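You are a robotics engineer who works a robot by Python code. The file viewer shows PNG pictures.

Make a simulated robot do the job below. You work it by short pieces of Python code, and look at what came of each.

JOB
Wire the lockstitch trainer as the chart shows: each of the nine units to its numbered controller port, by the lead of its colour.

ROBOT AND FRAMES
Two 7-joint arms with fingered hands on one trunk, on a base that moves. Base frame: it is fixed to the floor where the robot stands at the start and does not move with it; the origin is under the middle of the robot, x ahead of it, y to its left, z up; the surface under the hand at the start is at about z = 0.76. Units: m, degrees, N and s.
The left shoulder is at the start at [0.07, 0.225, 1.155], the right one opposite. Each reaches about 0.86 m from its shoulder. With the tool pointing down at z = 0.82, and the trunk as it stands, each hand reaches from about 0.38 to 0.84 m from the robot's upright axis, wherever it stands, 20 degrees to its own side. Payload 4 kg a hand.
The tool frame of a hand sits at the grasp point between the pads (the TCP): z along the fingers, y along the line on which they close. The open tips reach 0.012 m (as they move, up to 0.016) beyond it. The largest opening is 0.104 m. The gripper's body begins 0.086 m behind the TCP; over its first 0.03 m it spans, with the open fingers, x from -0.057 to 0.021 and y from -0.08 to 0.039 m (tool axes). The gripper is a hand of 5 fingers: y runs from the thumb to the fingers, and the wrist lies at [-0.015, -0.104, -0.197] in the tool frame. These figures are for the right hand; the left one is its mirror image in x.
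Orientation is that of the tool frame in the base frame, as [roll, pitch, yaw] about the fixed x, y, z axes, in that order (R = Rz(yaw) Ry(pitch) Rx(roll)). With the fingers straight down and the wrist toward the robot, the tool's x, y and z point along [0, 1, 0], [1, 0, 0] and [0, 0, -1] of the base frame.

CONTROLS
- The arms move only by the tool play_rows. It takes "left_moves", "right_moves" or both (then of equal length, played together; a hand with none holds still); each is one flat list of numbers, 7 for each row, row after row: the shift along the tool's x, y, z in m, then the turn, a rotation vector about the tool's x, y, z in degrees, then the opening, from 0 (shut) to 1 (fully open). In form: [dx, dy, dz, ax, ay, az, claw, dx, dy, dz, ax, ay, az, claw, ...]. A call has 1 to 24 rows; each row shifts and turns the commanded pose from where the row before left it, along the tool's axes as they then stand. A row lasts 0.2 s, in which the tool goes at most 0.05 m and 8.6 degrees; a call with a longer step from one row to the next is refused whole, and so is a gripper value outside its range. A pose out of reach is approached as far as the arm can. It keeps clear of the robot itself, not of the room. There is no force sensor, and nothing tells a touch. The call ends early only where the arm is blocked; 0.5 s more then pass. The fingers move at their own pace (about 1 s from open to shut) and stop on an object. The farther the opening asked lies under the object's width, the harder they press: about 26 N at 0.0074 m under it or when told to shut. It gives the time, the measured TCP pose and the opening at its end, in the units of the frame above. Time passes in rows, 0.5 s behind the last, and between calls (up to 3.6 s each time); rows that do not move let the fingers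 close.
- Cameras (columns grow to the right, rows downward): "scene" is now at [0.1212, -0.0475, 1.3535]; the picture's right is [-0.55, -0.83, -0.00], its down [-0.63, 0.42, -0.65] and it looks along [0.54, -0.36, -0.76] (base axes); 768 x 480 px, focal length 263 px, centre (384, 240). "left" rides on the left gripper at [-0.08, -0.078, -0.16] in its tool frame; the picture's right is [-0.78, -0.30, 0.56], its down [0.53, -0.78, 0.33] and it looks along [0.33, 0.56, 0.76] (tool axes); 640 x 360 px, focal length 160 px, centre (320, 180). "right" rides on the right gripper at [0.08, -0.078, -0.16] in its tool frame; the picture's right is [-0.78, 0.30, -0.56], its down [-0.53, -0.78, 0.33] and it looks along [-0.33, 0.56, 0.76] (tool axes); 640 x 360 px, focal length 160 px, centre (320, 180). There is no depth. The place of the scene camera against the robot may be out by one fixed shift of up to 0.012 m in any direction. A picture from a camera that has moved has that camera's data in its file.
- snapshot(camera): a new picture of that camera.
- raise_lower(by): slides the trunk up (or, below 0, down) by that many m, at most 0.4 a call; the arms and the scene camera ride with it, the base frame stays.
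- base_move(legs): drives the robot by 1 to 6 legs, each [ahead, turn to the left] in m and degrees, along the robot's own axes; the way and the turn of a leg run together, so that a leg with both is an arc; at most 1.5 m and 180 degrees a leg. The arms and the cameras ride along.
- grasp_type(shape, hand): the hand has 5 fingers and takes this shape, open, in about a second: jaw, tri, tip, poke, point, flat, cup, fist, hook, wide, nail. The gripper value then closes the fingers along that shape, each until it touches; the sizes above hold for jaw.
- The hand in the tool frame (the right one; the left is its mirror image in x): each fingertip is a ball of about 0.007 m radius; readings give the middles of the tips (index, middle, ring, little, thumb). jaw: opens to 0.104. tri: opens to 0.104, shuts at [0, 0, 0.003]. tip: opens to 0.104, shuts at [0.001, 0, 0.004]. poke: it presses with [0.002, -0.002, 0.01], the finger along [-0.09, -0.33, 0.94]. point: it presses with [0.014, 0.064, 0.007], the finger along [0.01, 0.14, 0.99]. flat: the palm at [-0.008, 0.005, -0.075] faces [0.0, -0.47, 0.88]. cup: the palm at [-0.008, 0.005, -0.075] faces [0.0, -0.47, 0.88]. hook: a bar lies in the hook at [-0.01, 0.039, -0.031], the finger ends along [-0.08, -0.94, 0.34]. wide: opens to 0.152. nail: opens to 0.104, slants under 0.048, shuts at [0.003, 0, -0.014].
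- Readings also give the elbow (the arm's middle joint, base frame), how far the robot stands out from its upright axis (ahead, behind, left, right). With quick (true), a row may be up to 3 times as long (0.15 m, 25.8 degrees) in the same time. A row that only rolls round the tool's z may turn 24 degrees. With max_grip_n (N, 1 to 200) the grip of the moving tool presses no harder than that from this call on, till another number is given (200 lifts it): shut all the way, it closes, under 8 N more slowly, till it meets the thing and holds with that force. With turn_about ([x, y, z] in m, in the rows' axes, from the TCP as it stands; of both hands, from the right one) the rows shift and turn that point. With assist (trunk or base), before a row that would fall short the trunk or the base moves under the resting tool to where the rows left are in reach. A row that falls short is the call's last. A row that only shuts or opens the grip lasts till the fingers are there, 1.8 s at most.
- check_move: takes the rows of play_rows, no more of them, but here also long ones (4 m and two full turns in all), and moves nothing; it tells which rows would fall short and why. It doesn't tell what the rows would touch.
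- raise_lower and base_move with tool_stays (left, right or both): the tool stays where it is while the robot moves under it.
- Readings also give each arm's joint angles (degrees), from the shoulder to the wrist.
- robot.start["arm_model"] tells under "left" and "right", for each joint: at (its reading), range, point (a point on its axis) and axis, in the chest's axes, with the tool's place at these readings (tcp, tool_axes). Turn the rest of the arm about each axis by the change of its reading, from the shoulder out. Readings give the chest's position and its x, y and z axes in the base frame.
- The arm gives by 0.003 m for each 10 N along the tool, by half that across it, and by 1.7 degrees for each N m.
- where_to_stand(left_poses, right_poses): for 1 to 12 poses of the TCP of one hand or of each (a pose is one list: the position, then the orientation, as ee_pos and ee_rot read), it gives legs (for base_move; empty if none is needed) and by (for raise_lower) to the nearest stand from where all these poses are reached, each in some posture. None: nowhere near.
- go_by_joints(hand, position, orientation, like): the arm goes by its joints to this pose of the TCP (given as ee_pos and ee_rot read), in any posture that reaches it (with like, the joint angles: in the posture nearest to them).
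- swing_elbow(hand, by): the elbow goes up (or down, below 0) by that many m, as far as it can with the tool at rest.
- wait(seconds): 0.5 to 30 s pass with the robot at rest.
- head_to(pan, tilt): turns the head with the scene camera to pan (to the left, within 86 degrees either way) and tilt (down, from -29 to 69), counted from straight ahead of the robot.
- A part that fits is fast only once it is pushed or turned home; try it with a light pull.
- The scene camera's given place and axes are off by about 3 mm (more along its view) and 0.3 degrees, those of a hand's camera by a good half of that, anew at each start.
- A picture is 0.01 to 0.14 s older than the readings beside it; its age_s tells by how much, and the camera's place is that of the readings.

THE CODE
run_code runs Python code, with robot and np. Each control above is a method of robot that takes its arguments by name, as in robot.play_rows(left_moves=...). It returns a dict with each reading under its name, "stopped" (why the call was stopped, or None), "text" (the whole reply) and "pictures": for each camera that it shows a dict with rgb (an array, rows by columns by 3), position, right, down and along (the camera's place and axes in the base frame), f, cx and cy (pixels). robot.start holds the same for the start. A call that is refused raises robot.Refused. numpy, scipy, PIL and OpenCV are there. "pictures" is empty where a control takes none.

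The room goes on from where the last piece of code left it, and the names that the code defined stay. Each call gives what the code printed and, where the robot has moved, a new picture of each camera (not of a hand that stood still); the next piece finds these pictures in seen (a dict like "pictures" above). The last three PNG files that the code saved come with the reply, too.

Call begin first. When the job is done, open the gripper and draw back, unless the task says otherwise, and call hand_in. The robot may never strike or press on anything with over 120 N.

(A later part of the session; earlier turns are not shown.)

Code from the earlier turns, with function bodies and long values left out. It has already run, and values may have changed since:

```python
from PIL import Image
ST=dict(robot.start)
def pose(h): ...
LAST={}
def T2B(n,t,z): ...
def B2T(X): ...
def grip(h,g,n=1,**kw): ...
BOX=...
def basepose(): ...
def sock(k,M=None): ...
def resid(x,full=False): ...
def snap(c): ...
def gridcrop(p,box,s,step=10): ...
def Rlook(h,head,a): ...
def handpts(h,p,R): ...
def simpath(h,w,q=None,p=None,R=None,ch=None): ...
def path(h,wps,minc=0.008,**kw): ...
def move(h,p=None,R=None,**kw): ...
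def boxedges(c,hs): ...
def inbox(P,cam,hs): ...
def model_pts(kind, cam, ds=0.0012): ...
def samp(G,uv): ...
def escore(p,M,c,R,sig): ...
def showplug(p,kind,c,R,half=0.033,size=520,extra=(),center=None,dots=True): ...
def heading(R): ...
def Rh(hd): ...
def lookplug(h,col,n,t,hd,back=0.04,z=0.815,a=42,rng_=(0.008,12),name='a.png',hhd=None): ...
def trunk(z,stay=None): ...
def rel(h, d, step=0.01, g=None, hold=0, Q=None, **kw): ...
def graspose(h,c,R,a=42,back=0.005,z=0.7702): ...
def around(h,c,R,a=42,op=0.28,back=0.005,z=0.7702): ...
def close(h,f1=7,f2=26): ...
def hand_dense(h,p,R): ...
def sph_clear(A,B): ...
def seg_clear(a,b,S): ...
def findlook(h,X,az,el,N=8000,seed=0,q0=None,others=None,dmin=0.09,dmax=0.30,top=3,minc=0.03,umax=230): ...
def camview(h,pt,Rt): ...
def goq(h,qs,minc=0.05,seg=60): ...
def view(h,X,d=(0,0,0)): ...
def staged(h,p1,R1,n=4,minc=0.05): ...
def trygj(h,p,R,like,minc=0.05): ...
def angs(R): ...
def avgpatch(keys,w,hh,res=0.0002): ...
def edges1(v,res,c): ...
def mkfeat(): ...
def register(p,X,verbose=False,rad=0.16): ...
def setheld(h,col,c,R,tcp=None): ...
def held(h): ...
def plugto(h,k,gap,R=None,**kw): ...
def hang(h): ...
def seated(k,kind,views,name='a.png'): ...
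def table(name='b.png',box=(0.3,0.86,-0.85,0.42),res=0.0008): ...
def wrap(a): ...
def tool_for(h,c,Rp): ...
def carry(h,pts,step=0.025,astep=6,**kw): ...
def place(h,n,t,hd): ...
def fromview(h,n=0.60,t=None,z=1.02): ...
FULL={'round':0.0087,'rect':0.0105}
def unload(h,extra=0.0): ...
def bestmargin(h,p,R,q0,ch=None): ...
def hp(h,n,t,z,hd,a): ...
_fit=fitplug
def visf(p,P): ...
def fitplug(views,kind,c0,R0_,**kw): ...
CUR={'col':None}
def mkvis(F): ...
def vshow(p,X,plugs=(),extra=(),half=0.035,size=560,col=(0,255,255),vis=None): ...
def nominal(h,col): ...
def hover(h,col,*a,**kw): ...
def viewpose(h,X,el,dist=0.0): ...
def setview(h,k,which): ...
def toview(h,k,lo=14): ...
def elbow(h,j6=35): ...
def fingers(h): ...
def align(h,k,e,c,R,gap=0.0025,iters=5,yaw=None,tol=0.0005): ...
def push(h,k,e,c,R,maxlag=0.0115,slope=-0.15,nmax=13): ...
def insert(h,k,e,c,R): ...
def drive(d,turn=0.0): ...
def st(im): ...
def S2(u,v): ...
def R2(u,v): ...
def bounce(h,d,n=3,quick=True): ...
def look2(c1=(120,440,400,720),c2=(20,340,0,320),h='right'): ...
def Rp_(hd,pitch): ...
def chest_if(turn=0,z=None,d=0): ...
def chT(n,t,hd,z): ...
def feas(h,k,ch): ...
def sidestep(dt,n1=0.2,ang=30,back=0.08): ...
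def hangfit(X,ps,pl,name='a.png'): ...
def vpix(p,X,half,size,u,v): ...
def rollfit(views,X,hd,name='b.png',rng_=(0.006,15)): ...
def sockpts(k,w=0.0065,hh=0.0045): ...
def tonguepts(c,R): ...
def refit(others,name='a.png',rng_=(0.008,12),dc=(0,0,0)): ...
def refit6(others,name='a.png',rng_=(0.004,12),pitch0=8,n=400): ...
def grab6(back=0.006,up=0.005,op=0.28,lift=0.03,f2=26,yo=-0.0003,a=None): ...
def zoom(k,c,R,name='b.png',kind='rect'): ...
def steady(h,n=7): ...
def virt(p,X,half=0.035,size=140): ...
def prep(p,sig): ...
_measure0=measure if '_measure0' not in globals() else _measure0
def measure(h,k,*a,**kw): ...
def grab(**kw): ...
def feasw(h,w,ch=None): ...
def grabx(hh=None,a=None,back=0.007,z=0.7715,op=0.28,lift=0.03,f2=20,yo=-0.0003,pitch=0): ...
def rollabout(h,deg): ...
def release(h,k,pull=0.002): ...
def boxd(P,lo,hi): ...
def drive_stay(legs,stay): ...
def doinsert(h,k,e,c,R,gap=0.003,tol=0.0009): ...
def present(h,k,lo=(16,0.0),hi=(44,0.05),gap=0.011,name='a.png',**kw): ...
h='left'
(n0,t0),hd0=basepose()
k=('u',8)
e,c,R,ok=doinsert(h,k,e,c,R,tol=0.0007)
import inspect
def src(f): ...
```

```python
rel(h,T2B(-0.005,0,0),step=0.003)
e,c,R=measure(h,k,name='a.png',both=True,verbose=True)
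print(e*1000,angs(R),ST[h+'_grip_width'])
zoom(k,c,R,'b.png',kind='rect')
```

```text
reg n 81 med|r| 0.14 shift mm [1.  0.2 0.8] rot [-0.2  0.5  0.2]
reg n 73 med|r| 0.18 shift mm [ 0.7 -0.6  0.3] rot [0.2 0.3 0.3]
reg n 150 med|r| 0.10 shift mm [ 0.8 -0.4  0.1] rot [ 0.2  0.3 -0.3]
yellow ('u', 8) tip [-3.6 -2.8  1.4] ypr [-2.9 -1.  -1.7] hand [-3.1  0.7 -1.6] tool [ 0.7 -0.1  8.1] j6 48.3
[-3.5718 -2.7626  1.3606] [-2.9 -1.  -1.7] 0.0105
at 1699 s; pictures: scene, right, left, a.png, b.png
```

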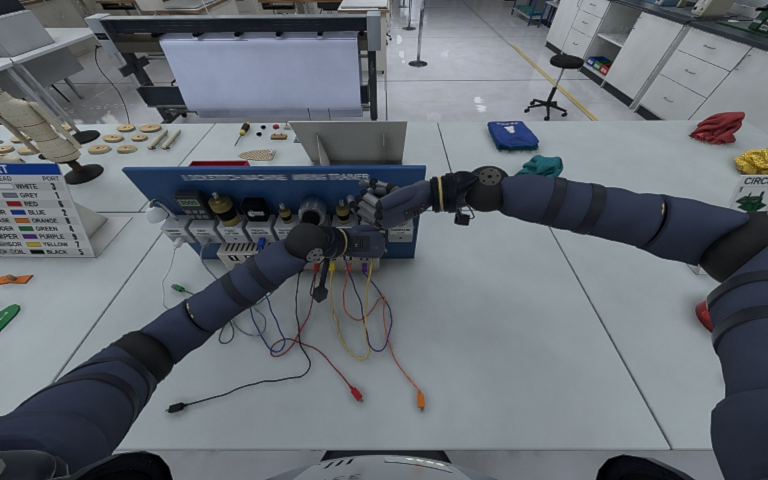

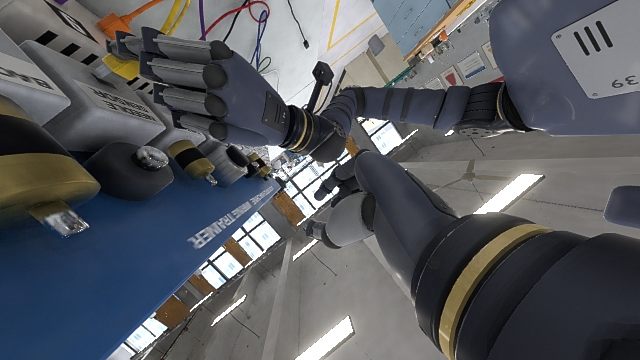

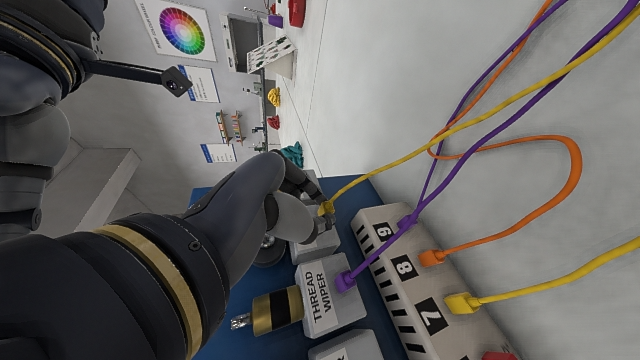

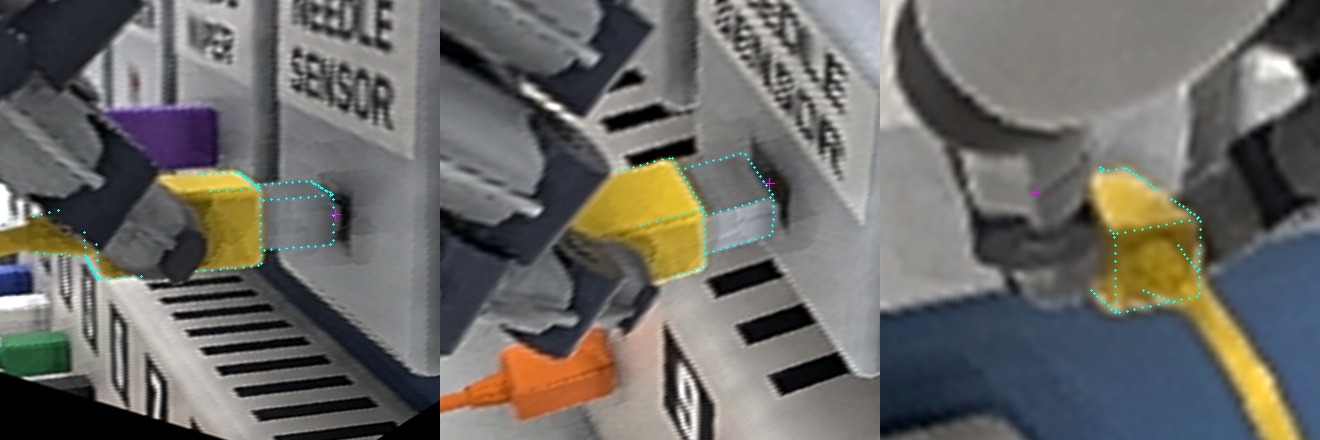

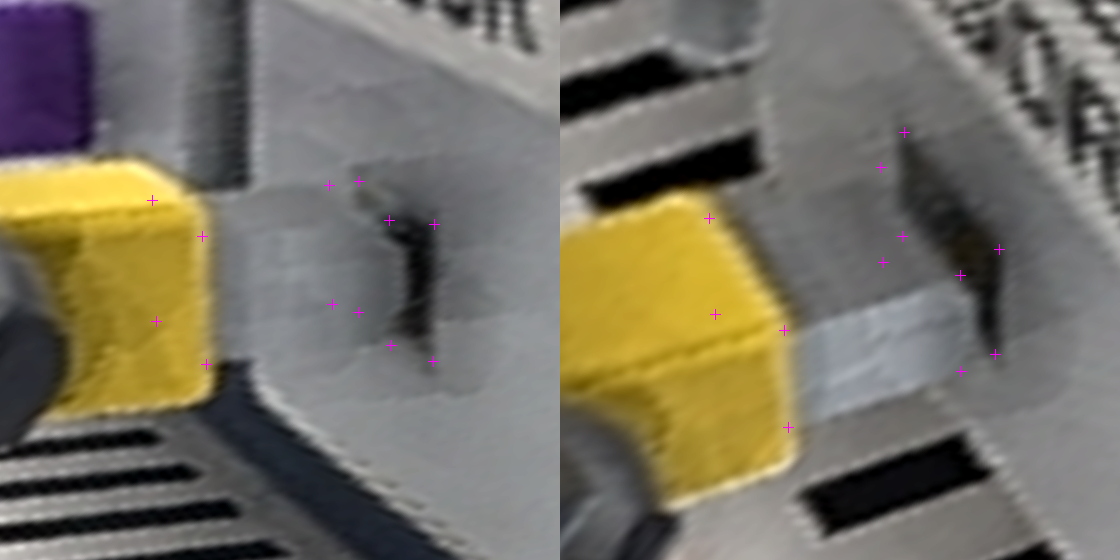

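```python
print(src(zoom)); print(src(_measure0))
e,c,R=align(h,k,e,c,R,gap=0.0025,iters=4)
zoom(k,c,R,'b.png',kind='rect')
```

```text
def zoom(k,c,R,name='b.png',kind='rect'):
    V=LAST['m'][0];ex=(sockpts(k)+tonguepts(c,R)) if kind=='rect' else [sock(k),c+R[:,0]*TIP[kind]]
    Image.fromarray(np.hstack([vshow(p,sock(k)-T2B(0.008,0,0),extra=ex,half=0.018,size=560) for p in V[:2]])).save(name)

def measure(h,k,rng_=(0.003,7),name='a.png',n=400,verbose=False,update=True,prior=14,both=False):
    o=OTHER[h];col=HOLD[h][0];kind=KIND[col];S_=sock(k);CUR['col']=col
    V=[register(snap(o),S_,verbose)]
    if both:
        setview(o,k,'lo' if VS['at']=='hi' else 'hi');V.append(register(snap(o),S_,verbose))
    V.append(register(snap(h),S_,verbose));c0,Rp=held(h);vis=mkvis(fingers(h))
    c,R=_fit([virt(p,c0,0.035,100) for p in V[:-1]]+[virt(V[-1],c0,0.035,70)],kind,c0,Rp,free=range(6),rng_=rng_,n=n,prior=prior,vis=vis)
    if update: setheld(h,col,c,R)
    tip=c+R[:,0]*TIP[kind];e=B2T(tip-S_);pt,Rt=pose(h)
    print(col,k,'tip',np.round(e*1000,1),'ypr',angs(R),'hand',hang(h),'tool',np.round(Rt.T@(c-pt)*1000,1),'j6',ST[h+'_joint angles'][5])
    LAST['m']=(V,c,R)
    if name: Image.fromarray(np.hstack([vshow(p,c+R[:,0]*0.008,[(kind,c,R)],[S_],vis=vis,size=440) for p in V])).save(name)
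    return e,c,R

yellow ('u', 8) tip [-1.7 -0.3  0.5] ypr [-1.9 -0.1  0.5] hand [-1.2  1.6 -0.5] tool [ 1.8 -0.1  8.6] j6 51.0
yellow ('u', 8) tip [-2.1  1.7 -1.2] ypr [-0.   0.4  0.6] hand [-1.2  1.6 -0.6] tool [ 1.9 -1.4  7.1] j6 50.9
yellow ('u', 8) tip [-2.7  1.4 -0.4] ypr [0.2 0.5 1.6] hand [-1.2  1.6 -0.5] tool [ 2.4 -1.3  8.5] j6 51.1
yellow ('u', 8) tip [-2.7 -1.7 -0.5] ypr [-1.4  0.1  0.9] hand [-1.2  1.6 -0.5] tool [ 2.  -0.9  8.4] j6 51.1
at 1708 s; pictures: scene, a.png, b.png
```

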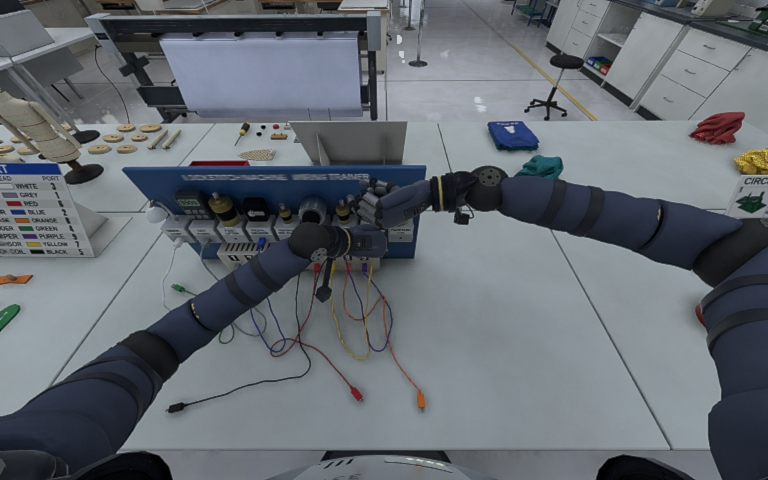

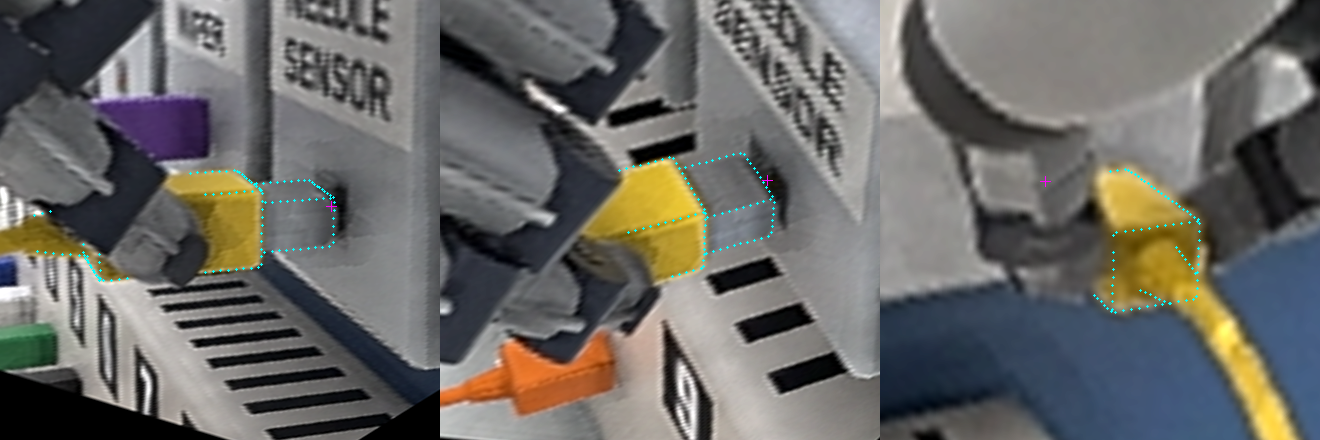

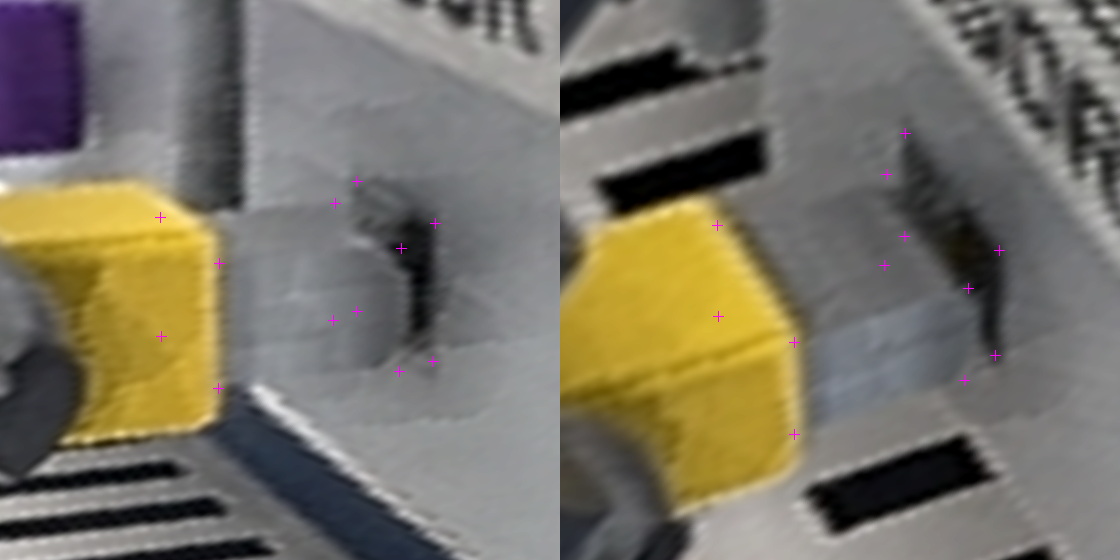

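```python
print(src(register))
for i in range(4):
    e,c,R=measure(h,k,name='a.png',both=True,verbose=True)
    print(np.round(B2T(pose(h)[0]),4))
zoom(k,c,R,'b.png',kind='rect')
```

```text
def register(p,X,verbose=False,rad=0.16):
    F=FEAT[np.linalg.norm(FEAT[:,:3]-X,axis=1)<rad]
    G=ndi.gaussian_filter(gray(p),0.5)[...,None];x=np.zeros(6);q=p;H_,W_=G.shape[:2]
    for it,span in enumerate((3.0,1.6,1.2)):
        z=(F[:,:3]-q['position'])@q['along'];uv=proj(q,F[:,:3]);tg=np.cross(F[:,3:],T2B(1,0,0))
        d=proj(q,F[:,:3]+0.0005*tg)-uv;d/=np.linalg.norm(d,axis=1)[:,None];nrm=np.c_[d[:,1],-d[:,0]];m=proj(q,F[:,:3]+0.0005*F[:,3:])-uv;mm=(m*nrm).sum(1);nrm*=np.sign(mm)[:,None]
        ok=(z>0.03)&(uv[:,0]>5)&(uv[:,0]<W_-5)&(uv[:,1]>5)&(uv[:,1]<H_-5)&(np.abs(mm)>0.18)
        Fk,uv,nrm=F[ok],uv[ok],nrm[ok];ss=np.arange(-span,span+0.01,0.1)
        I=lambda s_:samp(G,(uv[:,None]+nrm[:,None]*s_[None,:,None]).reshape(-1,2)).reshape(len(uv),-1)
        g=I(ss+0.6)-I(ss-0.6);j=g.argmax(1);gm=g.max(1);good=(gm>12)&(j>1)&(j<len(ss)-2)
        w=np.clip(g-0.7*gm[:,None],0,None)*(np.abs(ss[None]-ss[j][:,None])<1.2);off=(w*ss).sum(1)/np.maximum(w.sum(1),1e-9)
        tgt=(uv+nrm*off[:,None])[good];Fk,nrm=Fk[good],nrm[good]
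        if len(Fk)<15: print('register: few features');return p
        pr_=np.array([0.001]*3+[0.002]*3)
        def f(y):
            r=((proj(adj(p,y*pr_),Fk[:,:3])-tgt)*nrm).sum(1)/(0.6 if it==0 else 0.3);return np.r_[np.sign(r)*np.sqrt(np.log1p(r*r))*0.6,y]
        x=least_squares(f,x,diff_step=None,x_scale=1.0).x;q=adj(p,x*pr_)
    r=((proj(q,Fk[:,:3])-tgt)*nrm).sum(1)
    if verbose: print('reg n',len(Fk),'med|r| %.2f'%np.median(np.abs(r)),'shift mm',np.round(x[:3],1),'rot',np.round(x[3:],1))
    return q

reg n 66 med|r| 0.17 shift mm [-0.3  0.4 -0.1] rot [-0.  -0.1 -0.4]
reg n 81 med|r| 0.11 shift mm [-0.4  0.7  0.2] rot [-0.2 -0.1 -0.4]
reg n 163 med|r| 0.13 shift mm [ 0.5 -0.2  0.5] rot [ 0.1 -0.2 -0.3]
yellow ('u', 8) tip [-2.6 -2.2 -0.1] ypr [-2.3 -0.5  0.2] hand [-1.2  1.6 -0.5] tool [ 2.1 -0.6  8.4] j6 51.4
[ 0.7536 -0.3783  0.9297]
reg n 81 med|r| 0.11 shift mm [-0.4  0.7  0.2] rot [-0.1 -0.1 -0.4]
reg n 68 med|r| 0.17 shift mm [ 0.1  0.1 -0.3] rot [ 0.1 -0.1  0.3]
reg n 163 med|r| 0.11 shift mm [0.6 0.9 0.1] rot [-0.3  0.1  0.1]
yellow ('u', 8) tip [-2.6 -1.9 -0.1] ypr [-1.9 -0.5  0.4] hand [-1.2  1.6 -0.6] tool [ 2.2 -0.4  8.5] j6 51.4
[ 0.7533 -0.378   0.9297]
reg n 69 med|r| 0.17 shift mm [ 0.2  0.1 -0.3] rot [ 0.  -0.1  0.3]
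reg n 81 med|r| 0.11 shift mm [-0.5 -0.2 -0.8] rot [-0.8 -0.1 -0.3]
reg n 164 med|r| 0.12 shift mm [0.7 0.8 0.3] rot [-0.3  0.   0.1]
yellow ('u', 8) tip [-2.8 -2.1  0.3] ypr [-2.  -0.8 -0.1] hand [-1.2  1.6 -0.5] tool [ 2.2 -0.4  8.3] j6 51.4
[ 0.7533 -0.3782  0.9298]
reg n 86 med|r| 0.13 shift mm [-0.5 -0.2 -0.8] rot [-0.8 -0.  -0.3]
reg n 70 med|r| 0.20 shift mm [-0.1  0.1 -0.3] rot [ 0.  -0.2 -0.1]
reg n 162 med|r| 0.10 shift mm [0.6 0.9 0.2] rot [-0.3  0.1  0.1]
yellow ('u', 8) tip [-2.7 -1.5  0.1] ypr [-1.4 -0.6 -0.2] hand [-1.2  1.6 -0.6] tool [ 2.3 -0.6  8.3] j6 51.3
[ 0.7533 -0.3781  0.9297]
at 1713 s; pictures: scene, a.png, b.png
```

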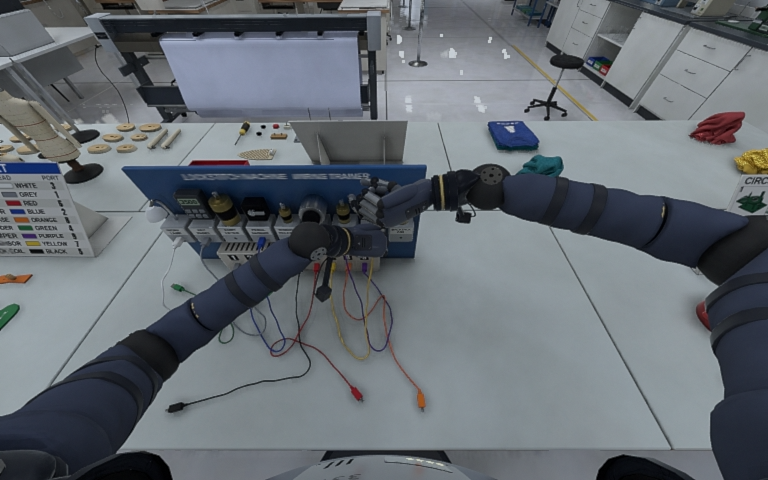

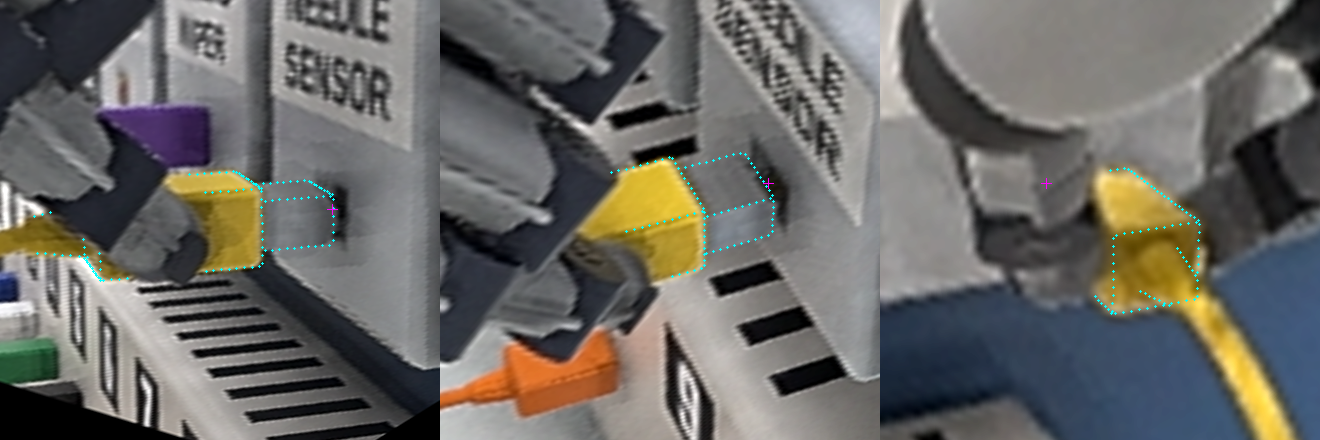

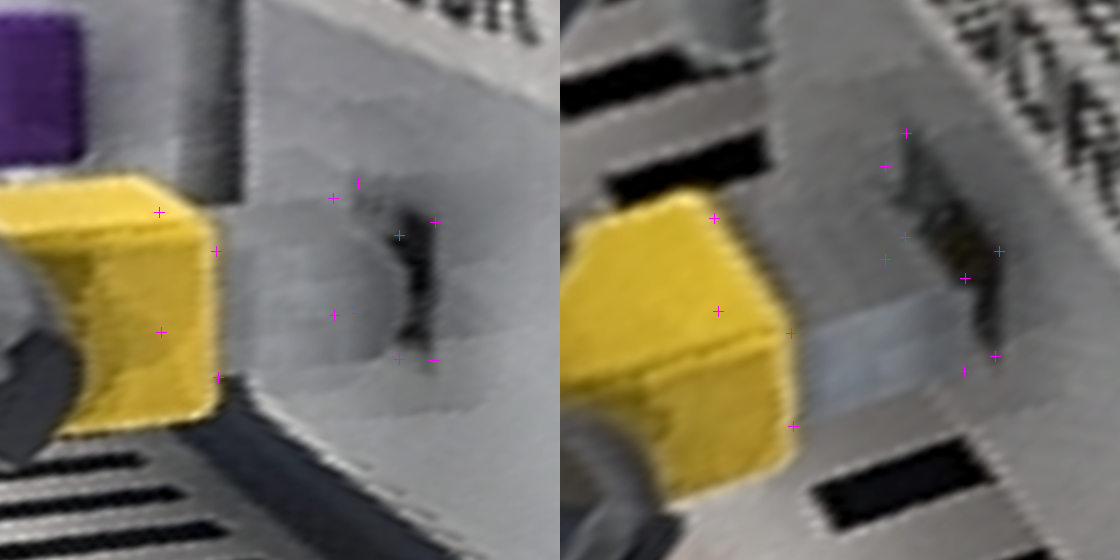

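```python
rel(h,T2B(0.0005,0.0016,0),step=0.003)
for i in range(3):
    e,c,R=measure(h,k,name='a.png',both=True)
    print(np.round(B2T(pose(h)[0]),4))
zoom(k,c,R,'b.png',kind='rect')
```

```text
yellow ('u', 8) tip [-1.7 -0.8  0.9] ypr [-2.6 -1.3  3. ] hand [-1.2  1.6 -0.5] tool [ 3.  -0.5  7.7] j6 51.3
[ 0.7541 -0.3768  0.9293]
yellow ('u', 8) tip [-1.9  1.7  0.5] ypr [ 1.2 -0.9  2.1] hand [-1.2  1.6 -0.6] tool [ 2.9 -0.3  9.2] j6 51.3
[ 0.7531 -0.3757  0.9302]
yellow ('u', 8) tip [-1.9  2.4  0. ] ypr [ 2.9 -0.6  1.4] hand [-1.2  1.6 -0.5] tool [ 2.5 -0.6  9.2] j6 51.3
[ 0.7533 -0.376   0.9302]
at 1719 s; pictures: scene, right, a.png, b.png
```

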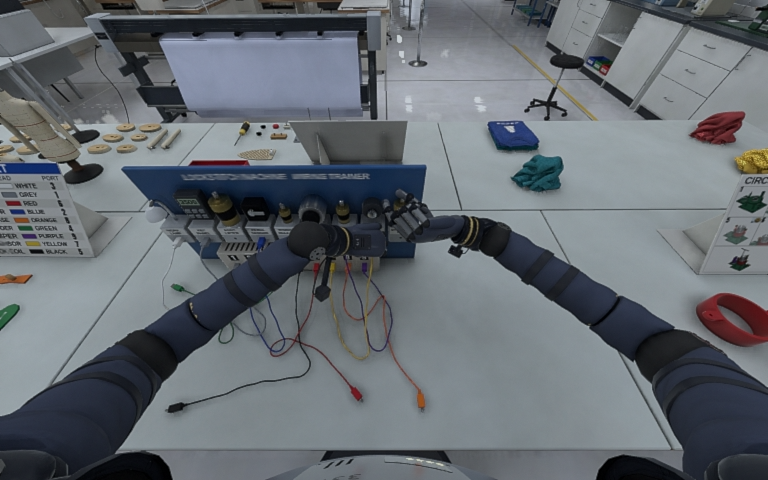

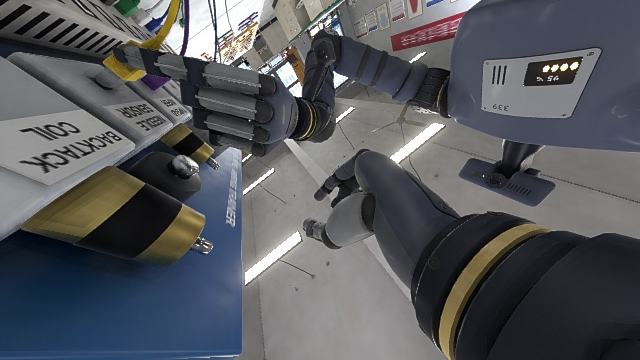

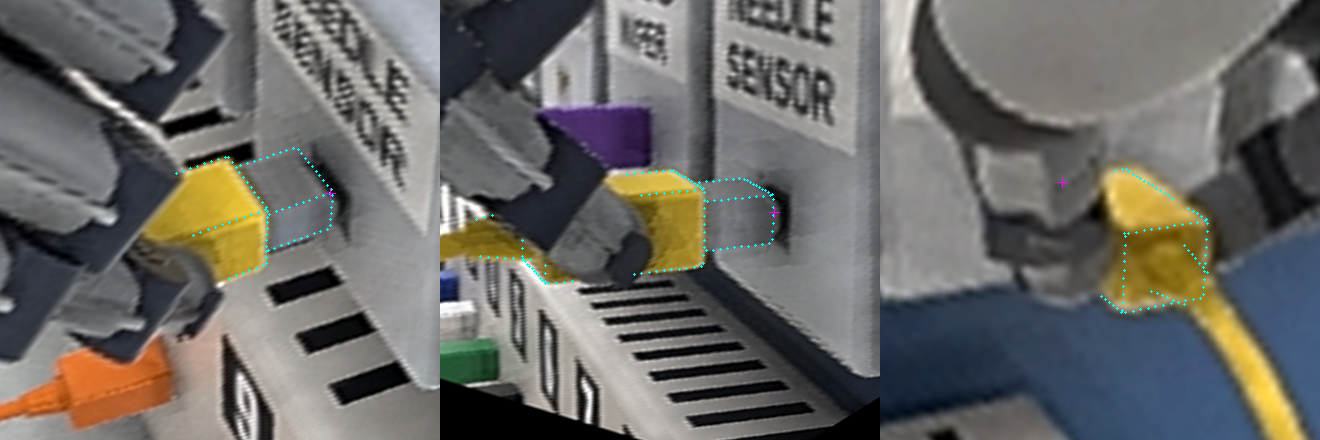

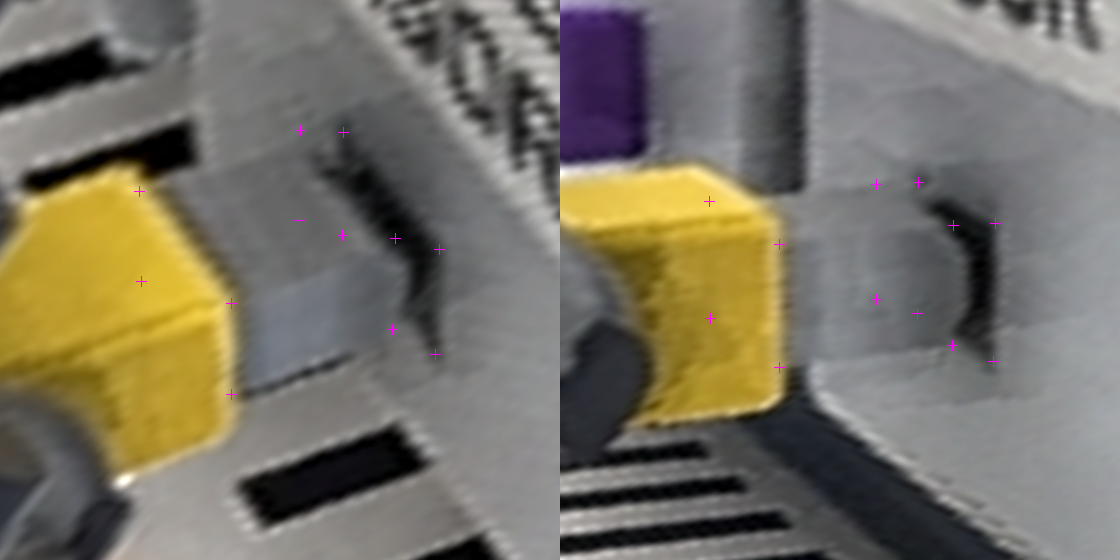

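```python
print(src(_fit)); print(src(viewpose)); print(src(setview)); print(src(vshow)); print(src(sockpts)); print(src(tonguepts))
ims=[]
for i in range(4):
    p=snap('right'); print(np.round(B2T(pose(h)[0]),4),ST[h+'_grip_width'],ST[h+'_fingertips'][0],ST[h+'_fingertips'][4])
    ims.append(vshow(register(p,sock(k)),sock(k)-T2B(0.015,0,0),half=0.028,size=400))
    robot.wait(seconds=0.5)
Image.fromarray(np.hstack(ims)).save('a.png')
```

```text
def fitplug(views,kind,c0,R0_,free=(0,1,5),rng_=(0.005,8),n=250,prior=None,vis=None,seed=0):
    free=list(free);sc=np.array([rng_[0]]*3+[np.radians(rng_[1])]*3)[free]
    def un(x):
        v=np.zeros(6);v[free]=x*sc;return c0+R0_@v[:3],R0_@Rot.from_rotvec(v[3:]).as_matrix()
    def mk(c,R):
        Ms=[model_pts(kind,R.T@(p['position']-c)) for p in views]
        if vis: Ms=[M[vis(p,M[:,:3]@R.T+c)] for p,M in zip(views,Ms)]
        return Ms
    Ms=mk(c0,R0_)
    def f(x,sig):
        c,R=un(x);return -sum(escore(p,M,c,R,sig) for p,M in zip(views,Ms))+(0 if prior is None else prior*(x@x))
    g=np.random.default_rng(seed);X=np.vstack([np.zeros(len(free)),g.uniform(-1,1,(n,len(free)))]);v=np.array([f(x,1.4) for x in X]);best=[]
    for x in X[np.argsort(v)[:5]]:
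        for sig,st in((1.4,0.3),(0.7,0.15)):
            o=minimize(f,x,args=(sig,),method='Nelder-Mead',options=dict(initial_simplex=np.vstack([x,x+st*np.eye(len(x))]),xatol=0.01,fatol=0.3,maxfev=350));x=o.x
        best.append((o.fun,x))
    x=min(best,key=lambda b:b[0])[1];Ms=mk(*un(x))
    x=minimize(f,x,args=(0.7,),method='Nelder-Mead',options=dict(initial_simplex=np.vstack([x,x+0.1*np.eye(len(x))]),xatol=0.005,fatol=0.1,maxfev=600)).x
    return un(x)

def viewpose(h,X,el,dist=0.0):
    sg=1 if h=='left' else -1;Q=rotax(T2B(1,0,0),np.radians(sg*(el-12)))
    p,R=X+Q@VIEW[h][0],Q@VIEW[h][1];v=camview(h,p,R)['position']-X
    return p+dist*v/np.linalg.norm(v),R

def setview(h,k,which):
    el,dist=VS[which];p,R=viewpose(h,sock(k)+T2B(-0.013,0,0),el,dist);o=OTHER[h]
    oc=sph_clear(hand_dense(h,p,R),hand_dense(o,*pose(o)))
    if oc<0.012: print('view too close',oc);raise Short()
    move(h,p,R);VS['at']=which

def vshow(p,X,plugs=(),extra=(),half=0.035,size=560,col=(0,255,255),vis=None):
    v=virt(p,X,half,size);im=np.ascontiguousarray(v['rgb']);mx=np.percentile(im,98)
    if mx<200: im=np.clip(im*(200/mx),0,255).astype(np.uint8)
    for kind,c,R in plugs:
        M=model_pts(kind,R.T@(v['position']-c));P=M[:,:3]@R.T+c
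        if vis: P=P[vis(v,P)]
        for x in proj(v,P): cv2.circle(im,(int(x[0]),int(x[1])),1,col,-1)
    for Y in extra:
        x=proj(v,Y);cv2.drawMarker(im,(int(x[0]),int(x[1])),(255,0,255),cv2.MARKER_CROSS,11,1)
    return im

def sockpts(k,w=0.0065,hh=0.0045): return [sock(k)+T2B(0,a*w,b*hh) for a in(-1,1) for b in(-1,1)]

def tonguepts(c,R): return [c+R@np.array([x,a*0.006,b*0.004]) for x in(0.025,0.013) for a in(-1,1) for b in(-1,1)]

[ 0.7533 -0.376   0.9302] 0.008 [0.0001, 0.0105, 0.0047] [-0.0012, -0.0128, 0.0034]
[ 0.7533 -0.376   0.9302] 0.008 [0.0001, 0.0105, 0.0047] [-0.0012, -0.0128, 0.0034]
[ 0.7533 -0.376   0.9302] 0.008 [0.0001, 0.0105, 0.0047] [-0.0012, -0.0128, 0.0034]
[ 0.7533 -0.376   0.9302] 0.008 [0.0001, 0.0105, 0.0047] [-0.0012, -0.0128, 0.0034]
at 1721 s; pictures: scene, a.png
```

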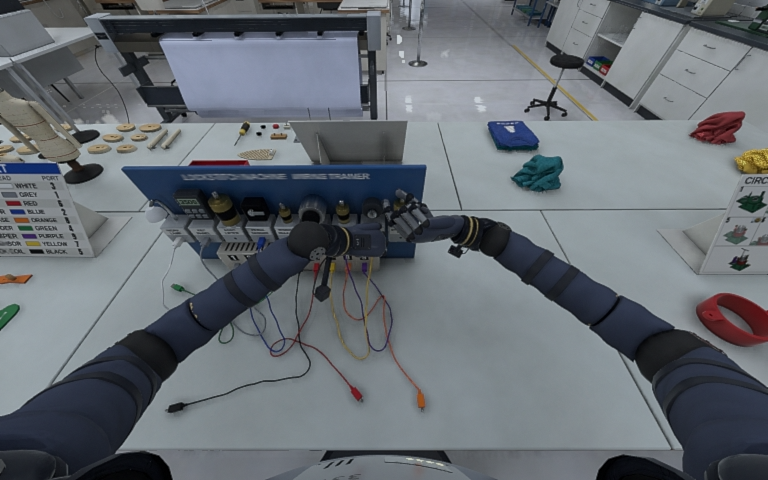

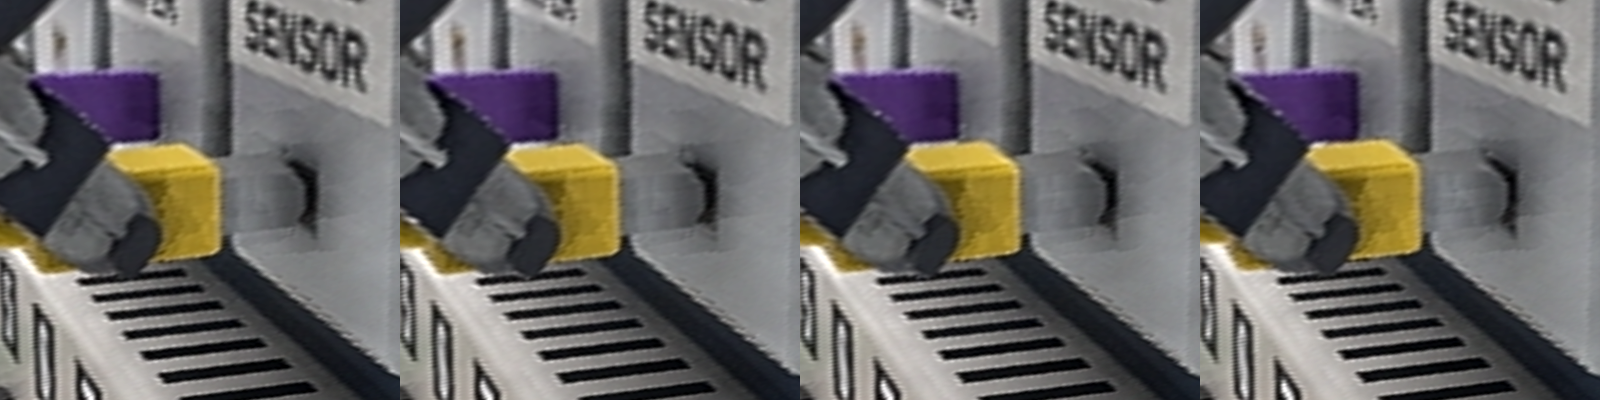

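```python
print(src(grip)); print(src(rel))
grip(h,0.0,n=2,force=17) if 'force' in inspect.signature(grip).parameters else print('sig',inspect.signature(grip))
```

```text
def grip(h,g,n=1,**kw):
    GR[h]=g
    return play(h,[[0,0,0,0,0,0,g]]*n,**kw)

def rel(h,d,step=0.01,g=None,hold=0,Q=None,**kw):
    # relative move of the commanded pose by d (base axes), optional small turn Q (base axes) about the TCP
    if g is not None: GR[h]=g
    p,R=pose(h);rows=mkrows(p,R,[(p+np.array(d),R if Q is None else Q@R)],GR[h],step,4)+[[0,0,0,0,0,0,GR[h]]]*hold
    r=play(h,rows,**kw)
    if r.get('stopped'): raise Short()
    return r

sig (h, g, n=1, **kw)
at 1721 s; pictures: none, as the robot has not moved
```

```python
grip(h,0.0,n=2,max_grip_n=17)
for i in range(3):
    e,c,R=measure(h,k,name='a.png',both=True,rng_=(0.002,4))
    print(np.round(B2T(pose(h)[0]),4),ST[h+'_grip_width'])
zoom(k,c,R,'b.png',kind='rect')
```

```text
yellow ('u', 8) tip [-2.   1.   0.3] ypr [ 0.9 -0.4  1.4] hand [-1.2  1.6 -0.5] tool [2.8 0.1 9. ] j6 51.3
[ 0.7532 -0.3759  0.9302] 0.0105
yellow ('u', 8) tip [-2.3  0.8  0.5] ypr [ 0.7 -0.6  2.2] hand [-1.2  1.6 -0.5] tool [2.6 0.1 8.8] j6 51.3
[ 0.7532 -0.376   0.9302] 0.0105
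yellow ('u', 8) tip [-2.4  0.7  0.6] ypr [-0.2 -1.1  2. ] hand [-1.2  1.6 -0.6] tool [2.5 0.1 8.9] j6 51.3
[ 0.7531 -0.3757  0.9302] 0.0104
at 1726 s; pictures: scene, right, a.png, b.png
```

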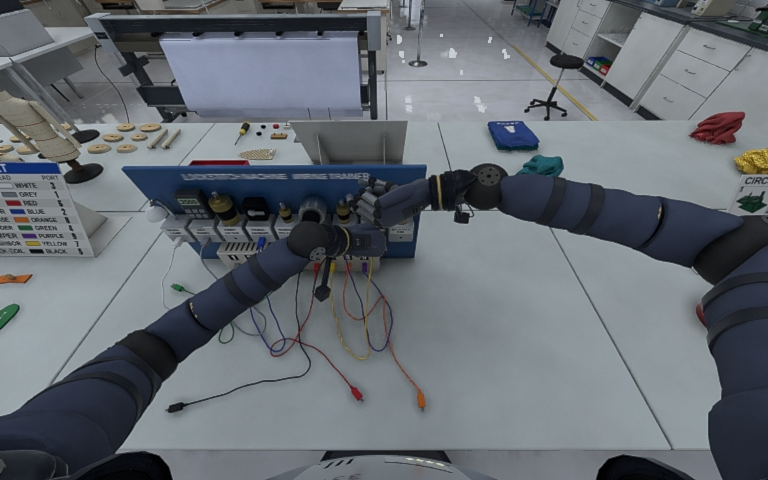

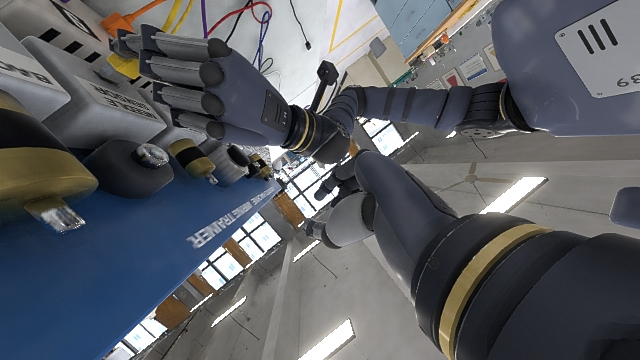

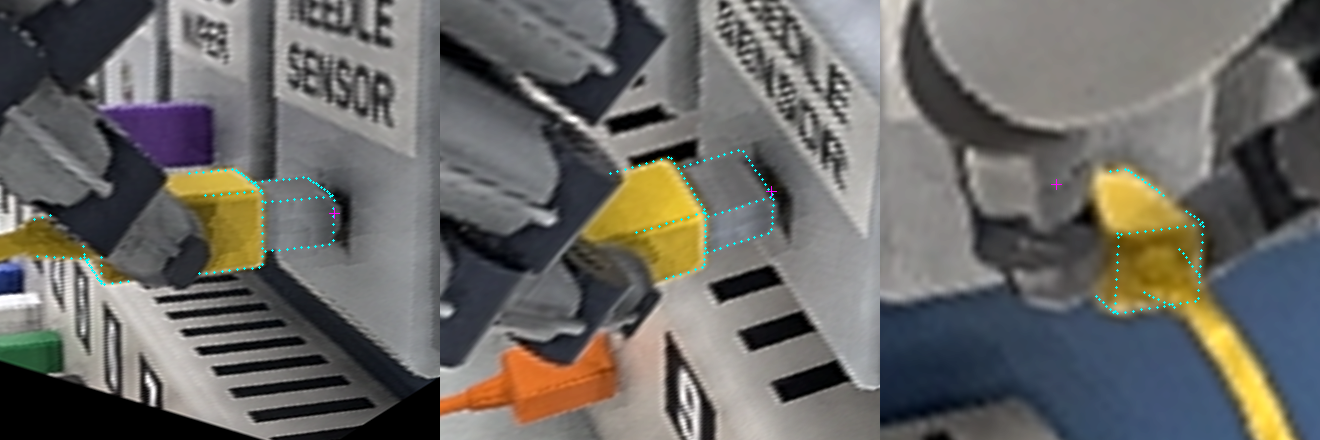

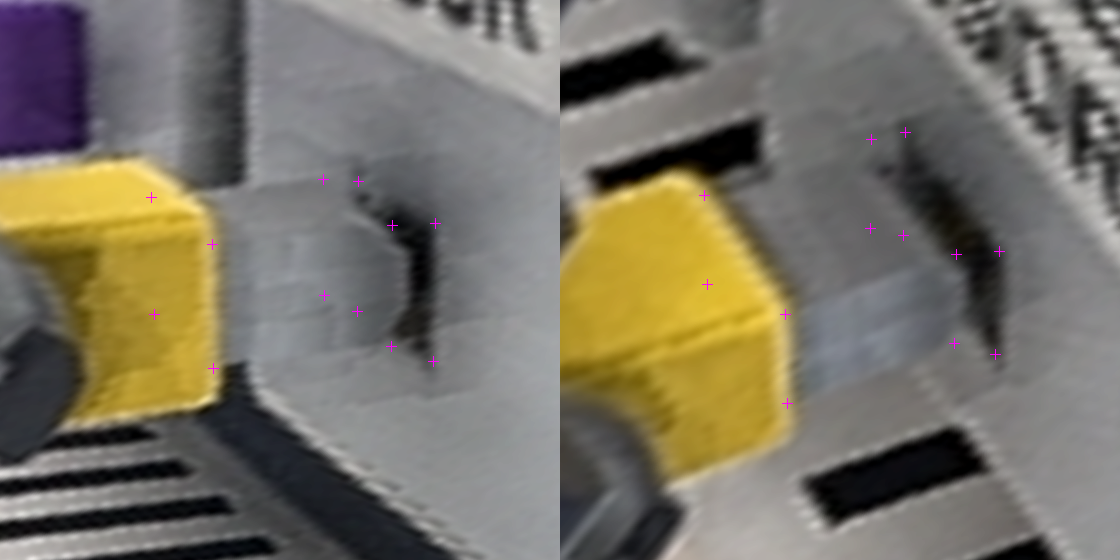

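```python
e=np.array([-0.0023,0.0012,0.0010])
e,c,R,ok=push(h,k,e,c,R);print(ok,ST[h+'_grip_width'])
if ok: release(h,k)
```

```text
cmd 2.5 depth 0.8 rear [-0.6 -0.9] [ 0.9 -1.5  1.4]
  cmd 4.0 depth 1.6 rear [-0.6 -1. ] [ 1.8 -1.7  1.3]
  cmd 7.0 depth 2.4 rear [ 0.3 -1.4] [ 1.4 -2.2  1.9]
  cmd 10.0 depth 4.4 rear [-0.6 -0.5] [ 1.5 -1.3  1.3]
  cmd 13.0 depth 5.4 rear [-1.4 -0.7] [ 2.3 -1.3  1.5]
  cmd 16.0 depth 6.4 rear [-0.9 -0.6] [ 2.8 -1.7  1.5]
  cmd 19.0 depth 7.1 rear [-1.4 -1.1] [ 2.5 -2.4  1.3]
no progress
False 0.0092
at 1733 s; pictures: scene, right, left, b.png
```

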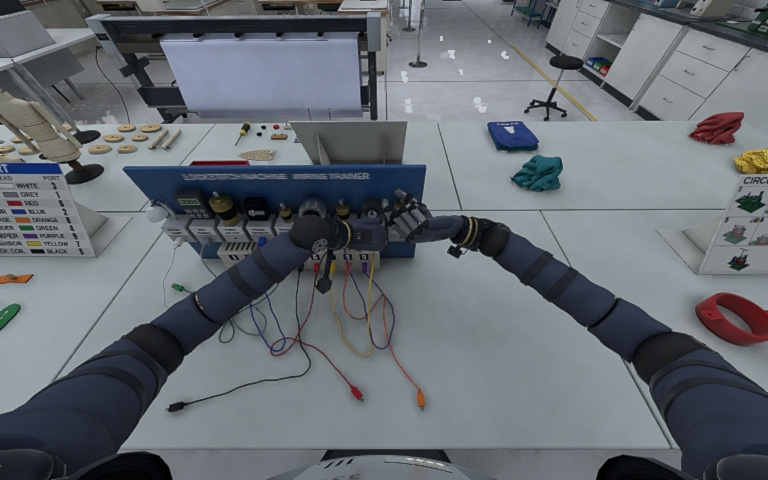

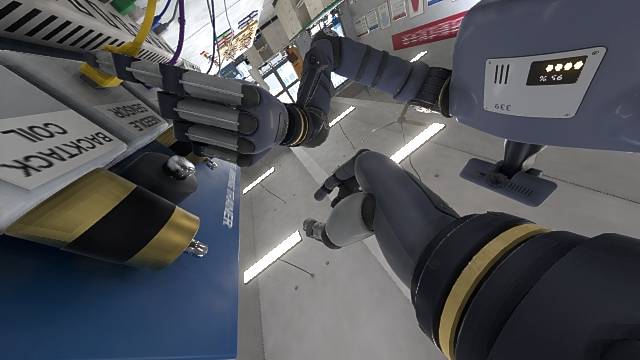

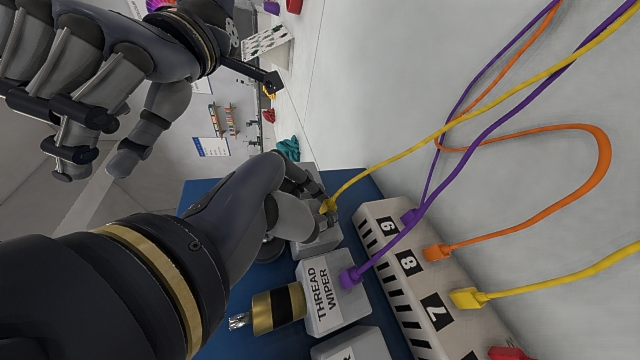

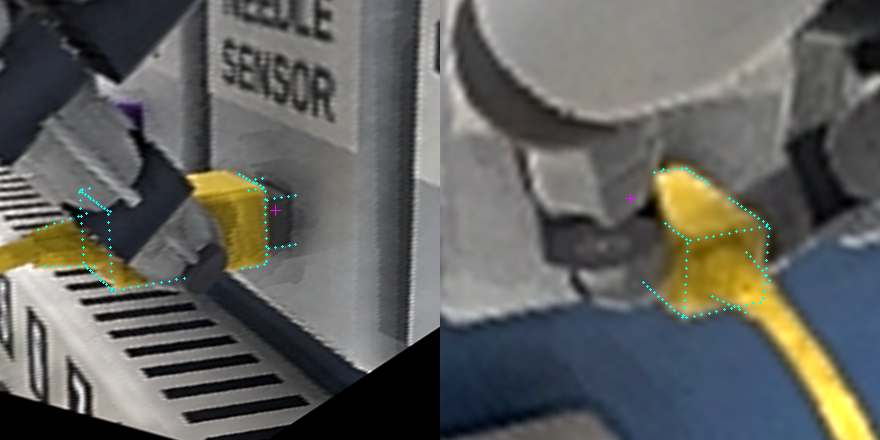

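```python
grip(h,0.0,n=1,max_grip_n=21)
cmd=0.019
for i in range(3):
    lat=np.clip(-0.7*B2T(c-R[:,0]*0.008-sock(k))[1:],-0.001,0.001)
    rel(h,T2B(0.002,lat[0],lat[1]),step=0.0015);cmd+=0.002
    e,c,R=measure(h,k,name='b.png',n=200,rng_=(0.004,4))
    print('cmd',cmd,'rear',np.round(B2T(c-R[:,0]*0.008-sock(k))[1:]*1000,1))
    if e[0]>FULL['rect']: break
LAST['lag']=cmd-e[0];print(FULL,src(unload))
```

```text
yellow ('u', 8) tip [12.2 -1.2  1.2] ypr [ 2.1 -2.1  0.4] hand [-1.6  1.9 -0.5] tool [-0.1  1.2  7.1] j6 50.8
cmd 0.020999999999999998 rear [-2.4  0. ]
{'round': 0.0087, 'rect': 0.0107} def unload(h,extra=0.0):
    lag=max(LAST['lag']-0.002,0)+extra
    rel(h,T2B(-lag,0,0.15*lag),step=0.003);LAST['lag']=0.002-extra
at 1735 s; pictures: scene, b.png
```

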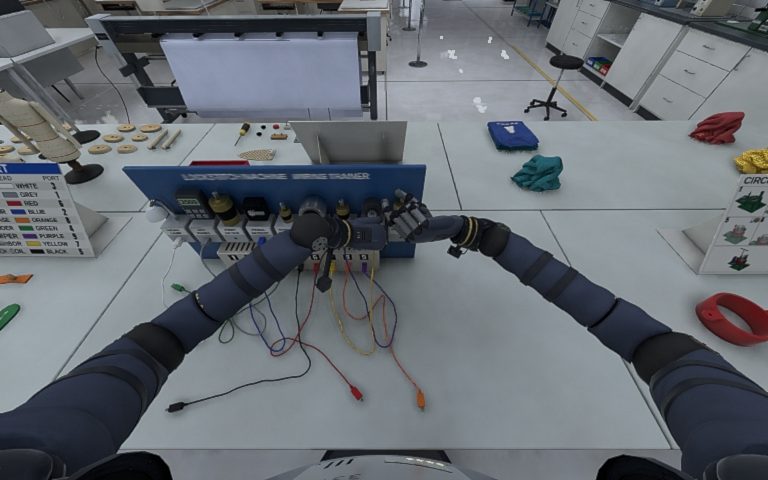

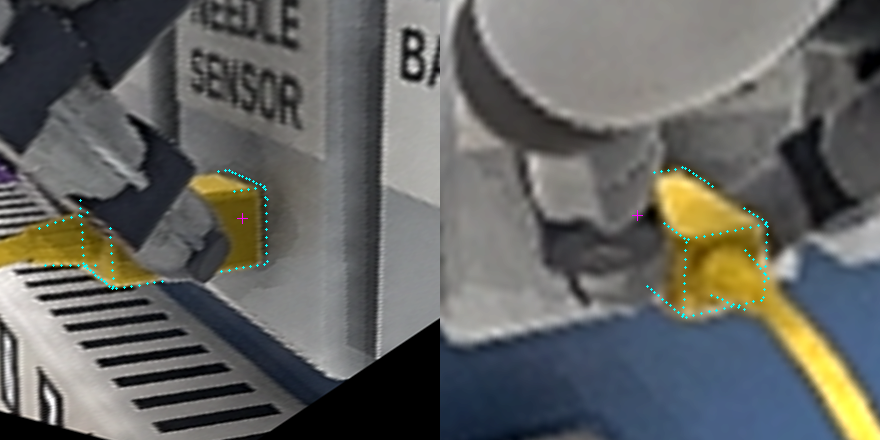

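```python
LAST['lag']=0.006
release(h,k)
print({k_:v for k_,v in BOX.items()})
```

```text
yellow ('u', 8) tip [11.1  0.2  1. ] ypr [-0.9 -0.4  1.1] hand [-1.2  1.8 -0.5] tool [-0.1  0.5  6.7] j6 50.8
('u', 8) seated: gap mm 0.1 [1.1 0.5] [-0.4  0.4  1. ]
{'table': ([0.34, -3, 0], [2, 3, 0.76]), 'trainer': ([0.788, -0.485, 0.76], [0.87, 0.176, 1.06]), 'chart': ([0.84, 0.54, 0.76], [1.05, 0.98, 1.03]), 'card2': ([0.76, -1.9, 0.76], [0.98, -1.36, 1.05]), 'panel': ([0.835, -0.52, 0.76], [0.87, 0.21, 1.125]), 'enc': ([0.77, -0.26, 0.96], [0.84, -0.2, 1.04]), 'lamp': ([0.76, 0.118, 1.008], [0.81, 0.165, 1.05]), 'w1': ([0.745, 0.13, 0.915], [0.79, 0.152, 0.935]), 'w2': ([0.745, 0.057, 0.915], [0.79, 0.077, 0.935]), 'w4': ([0.745, -0.091, 0.915], [0.79, -0.071, 0.935]), 'w7': ([0.745, -0.313, 0.915], [0.79, -0.293, 0.935])}
at 1740 s; pictures: scene, left, c.png
```

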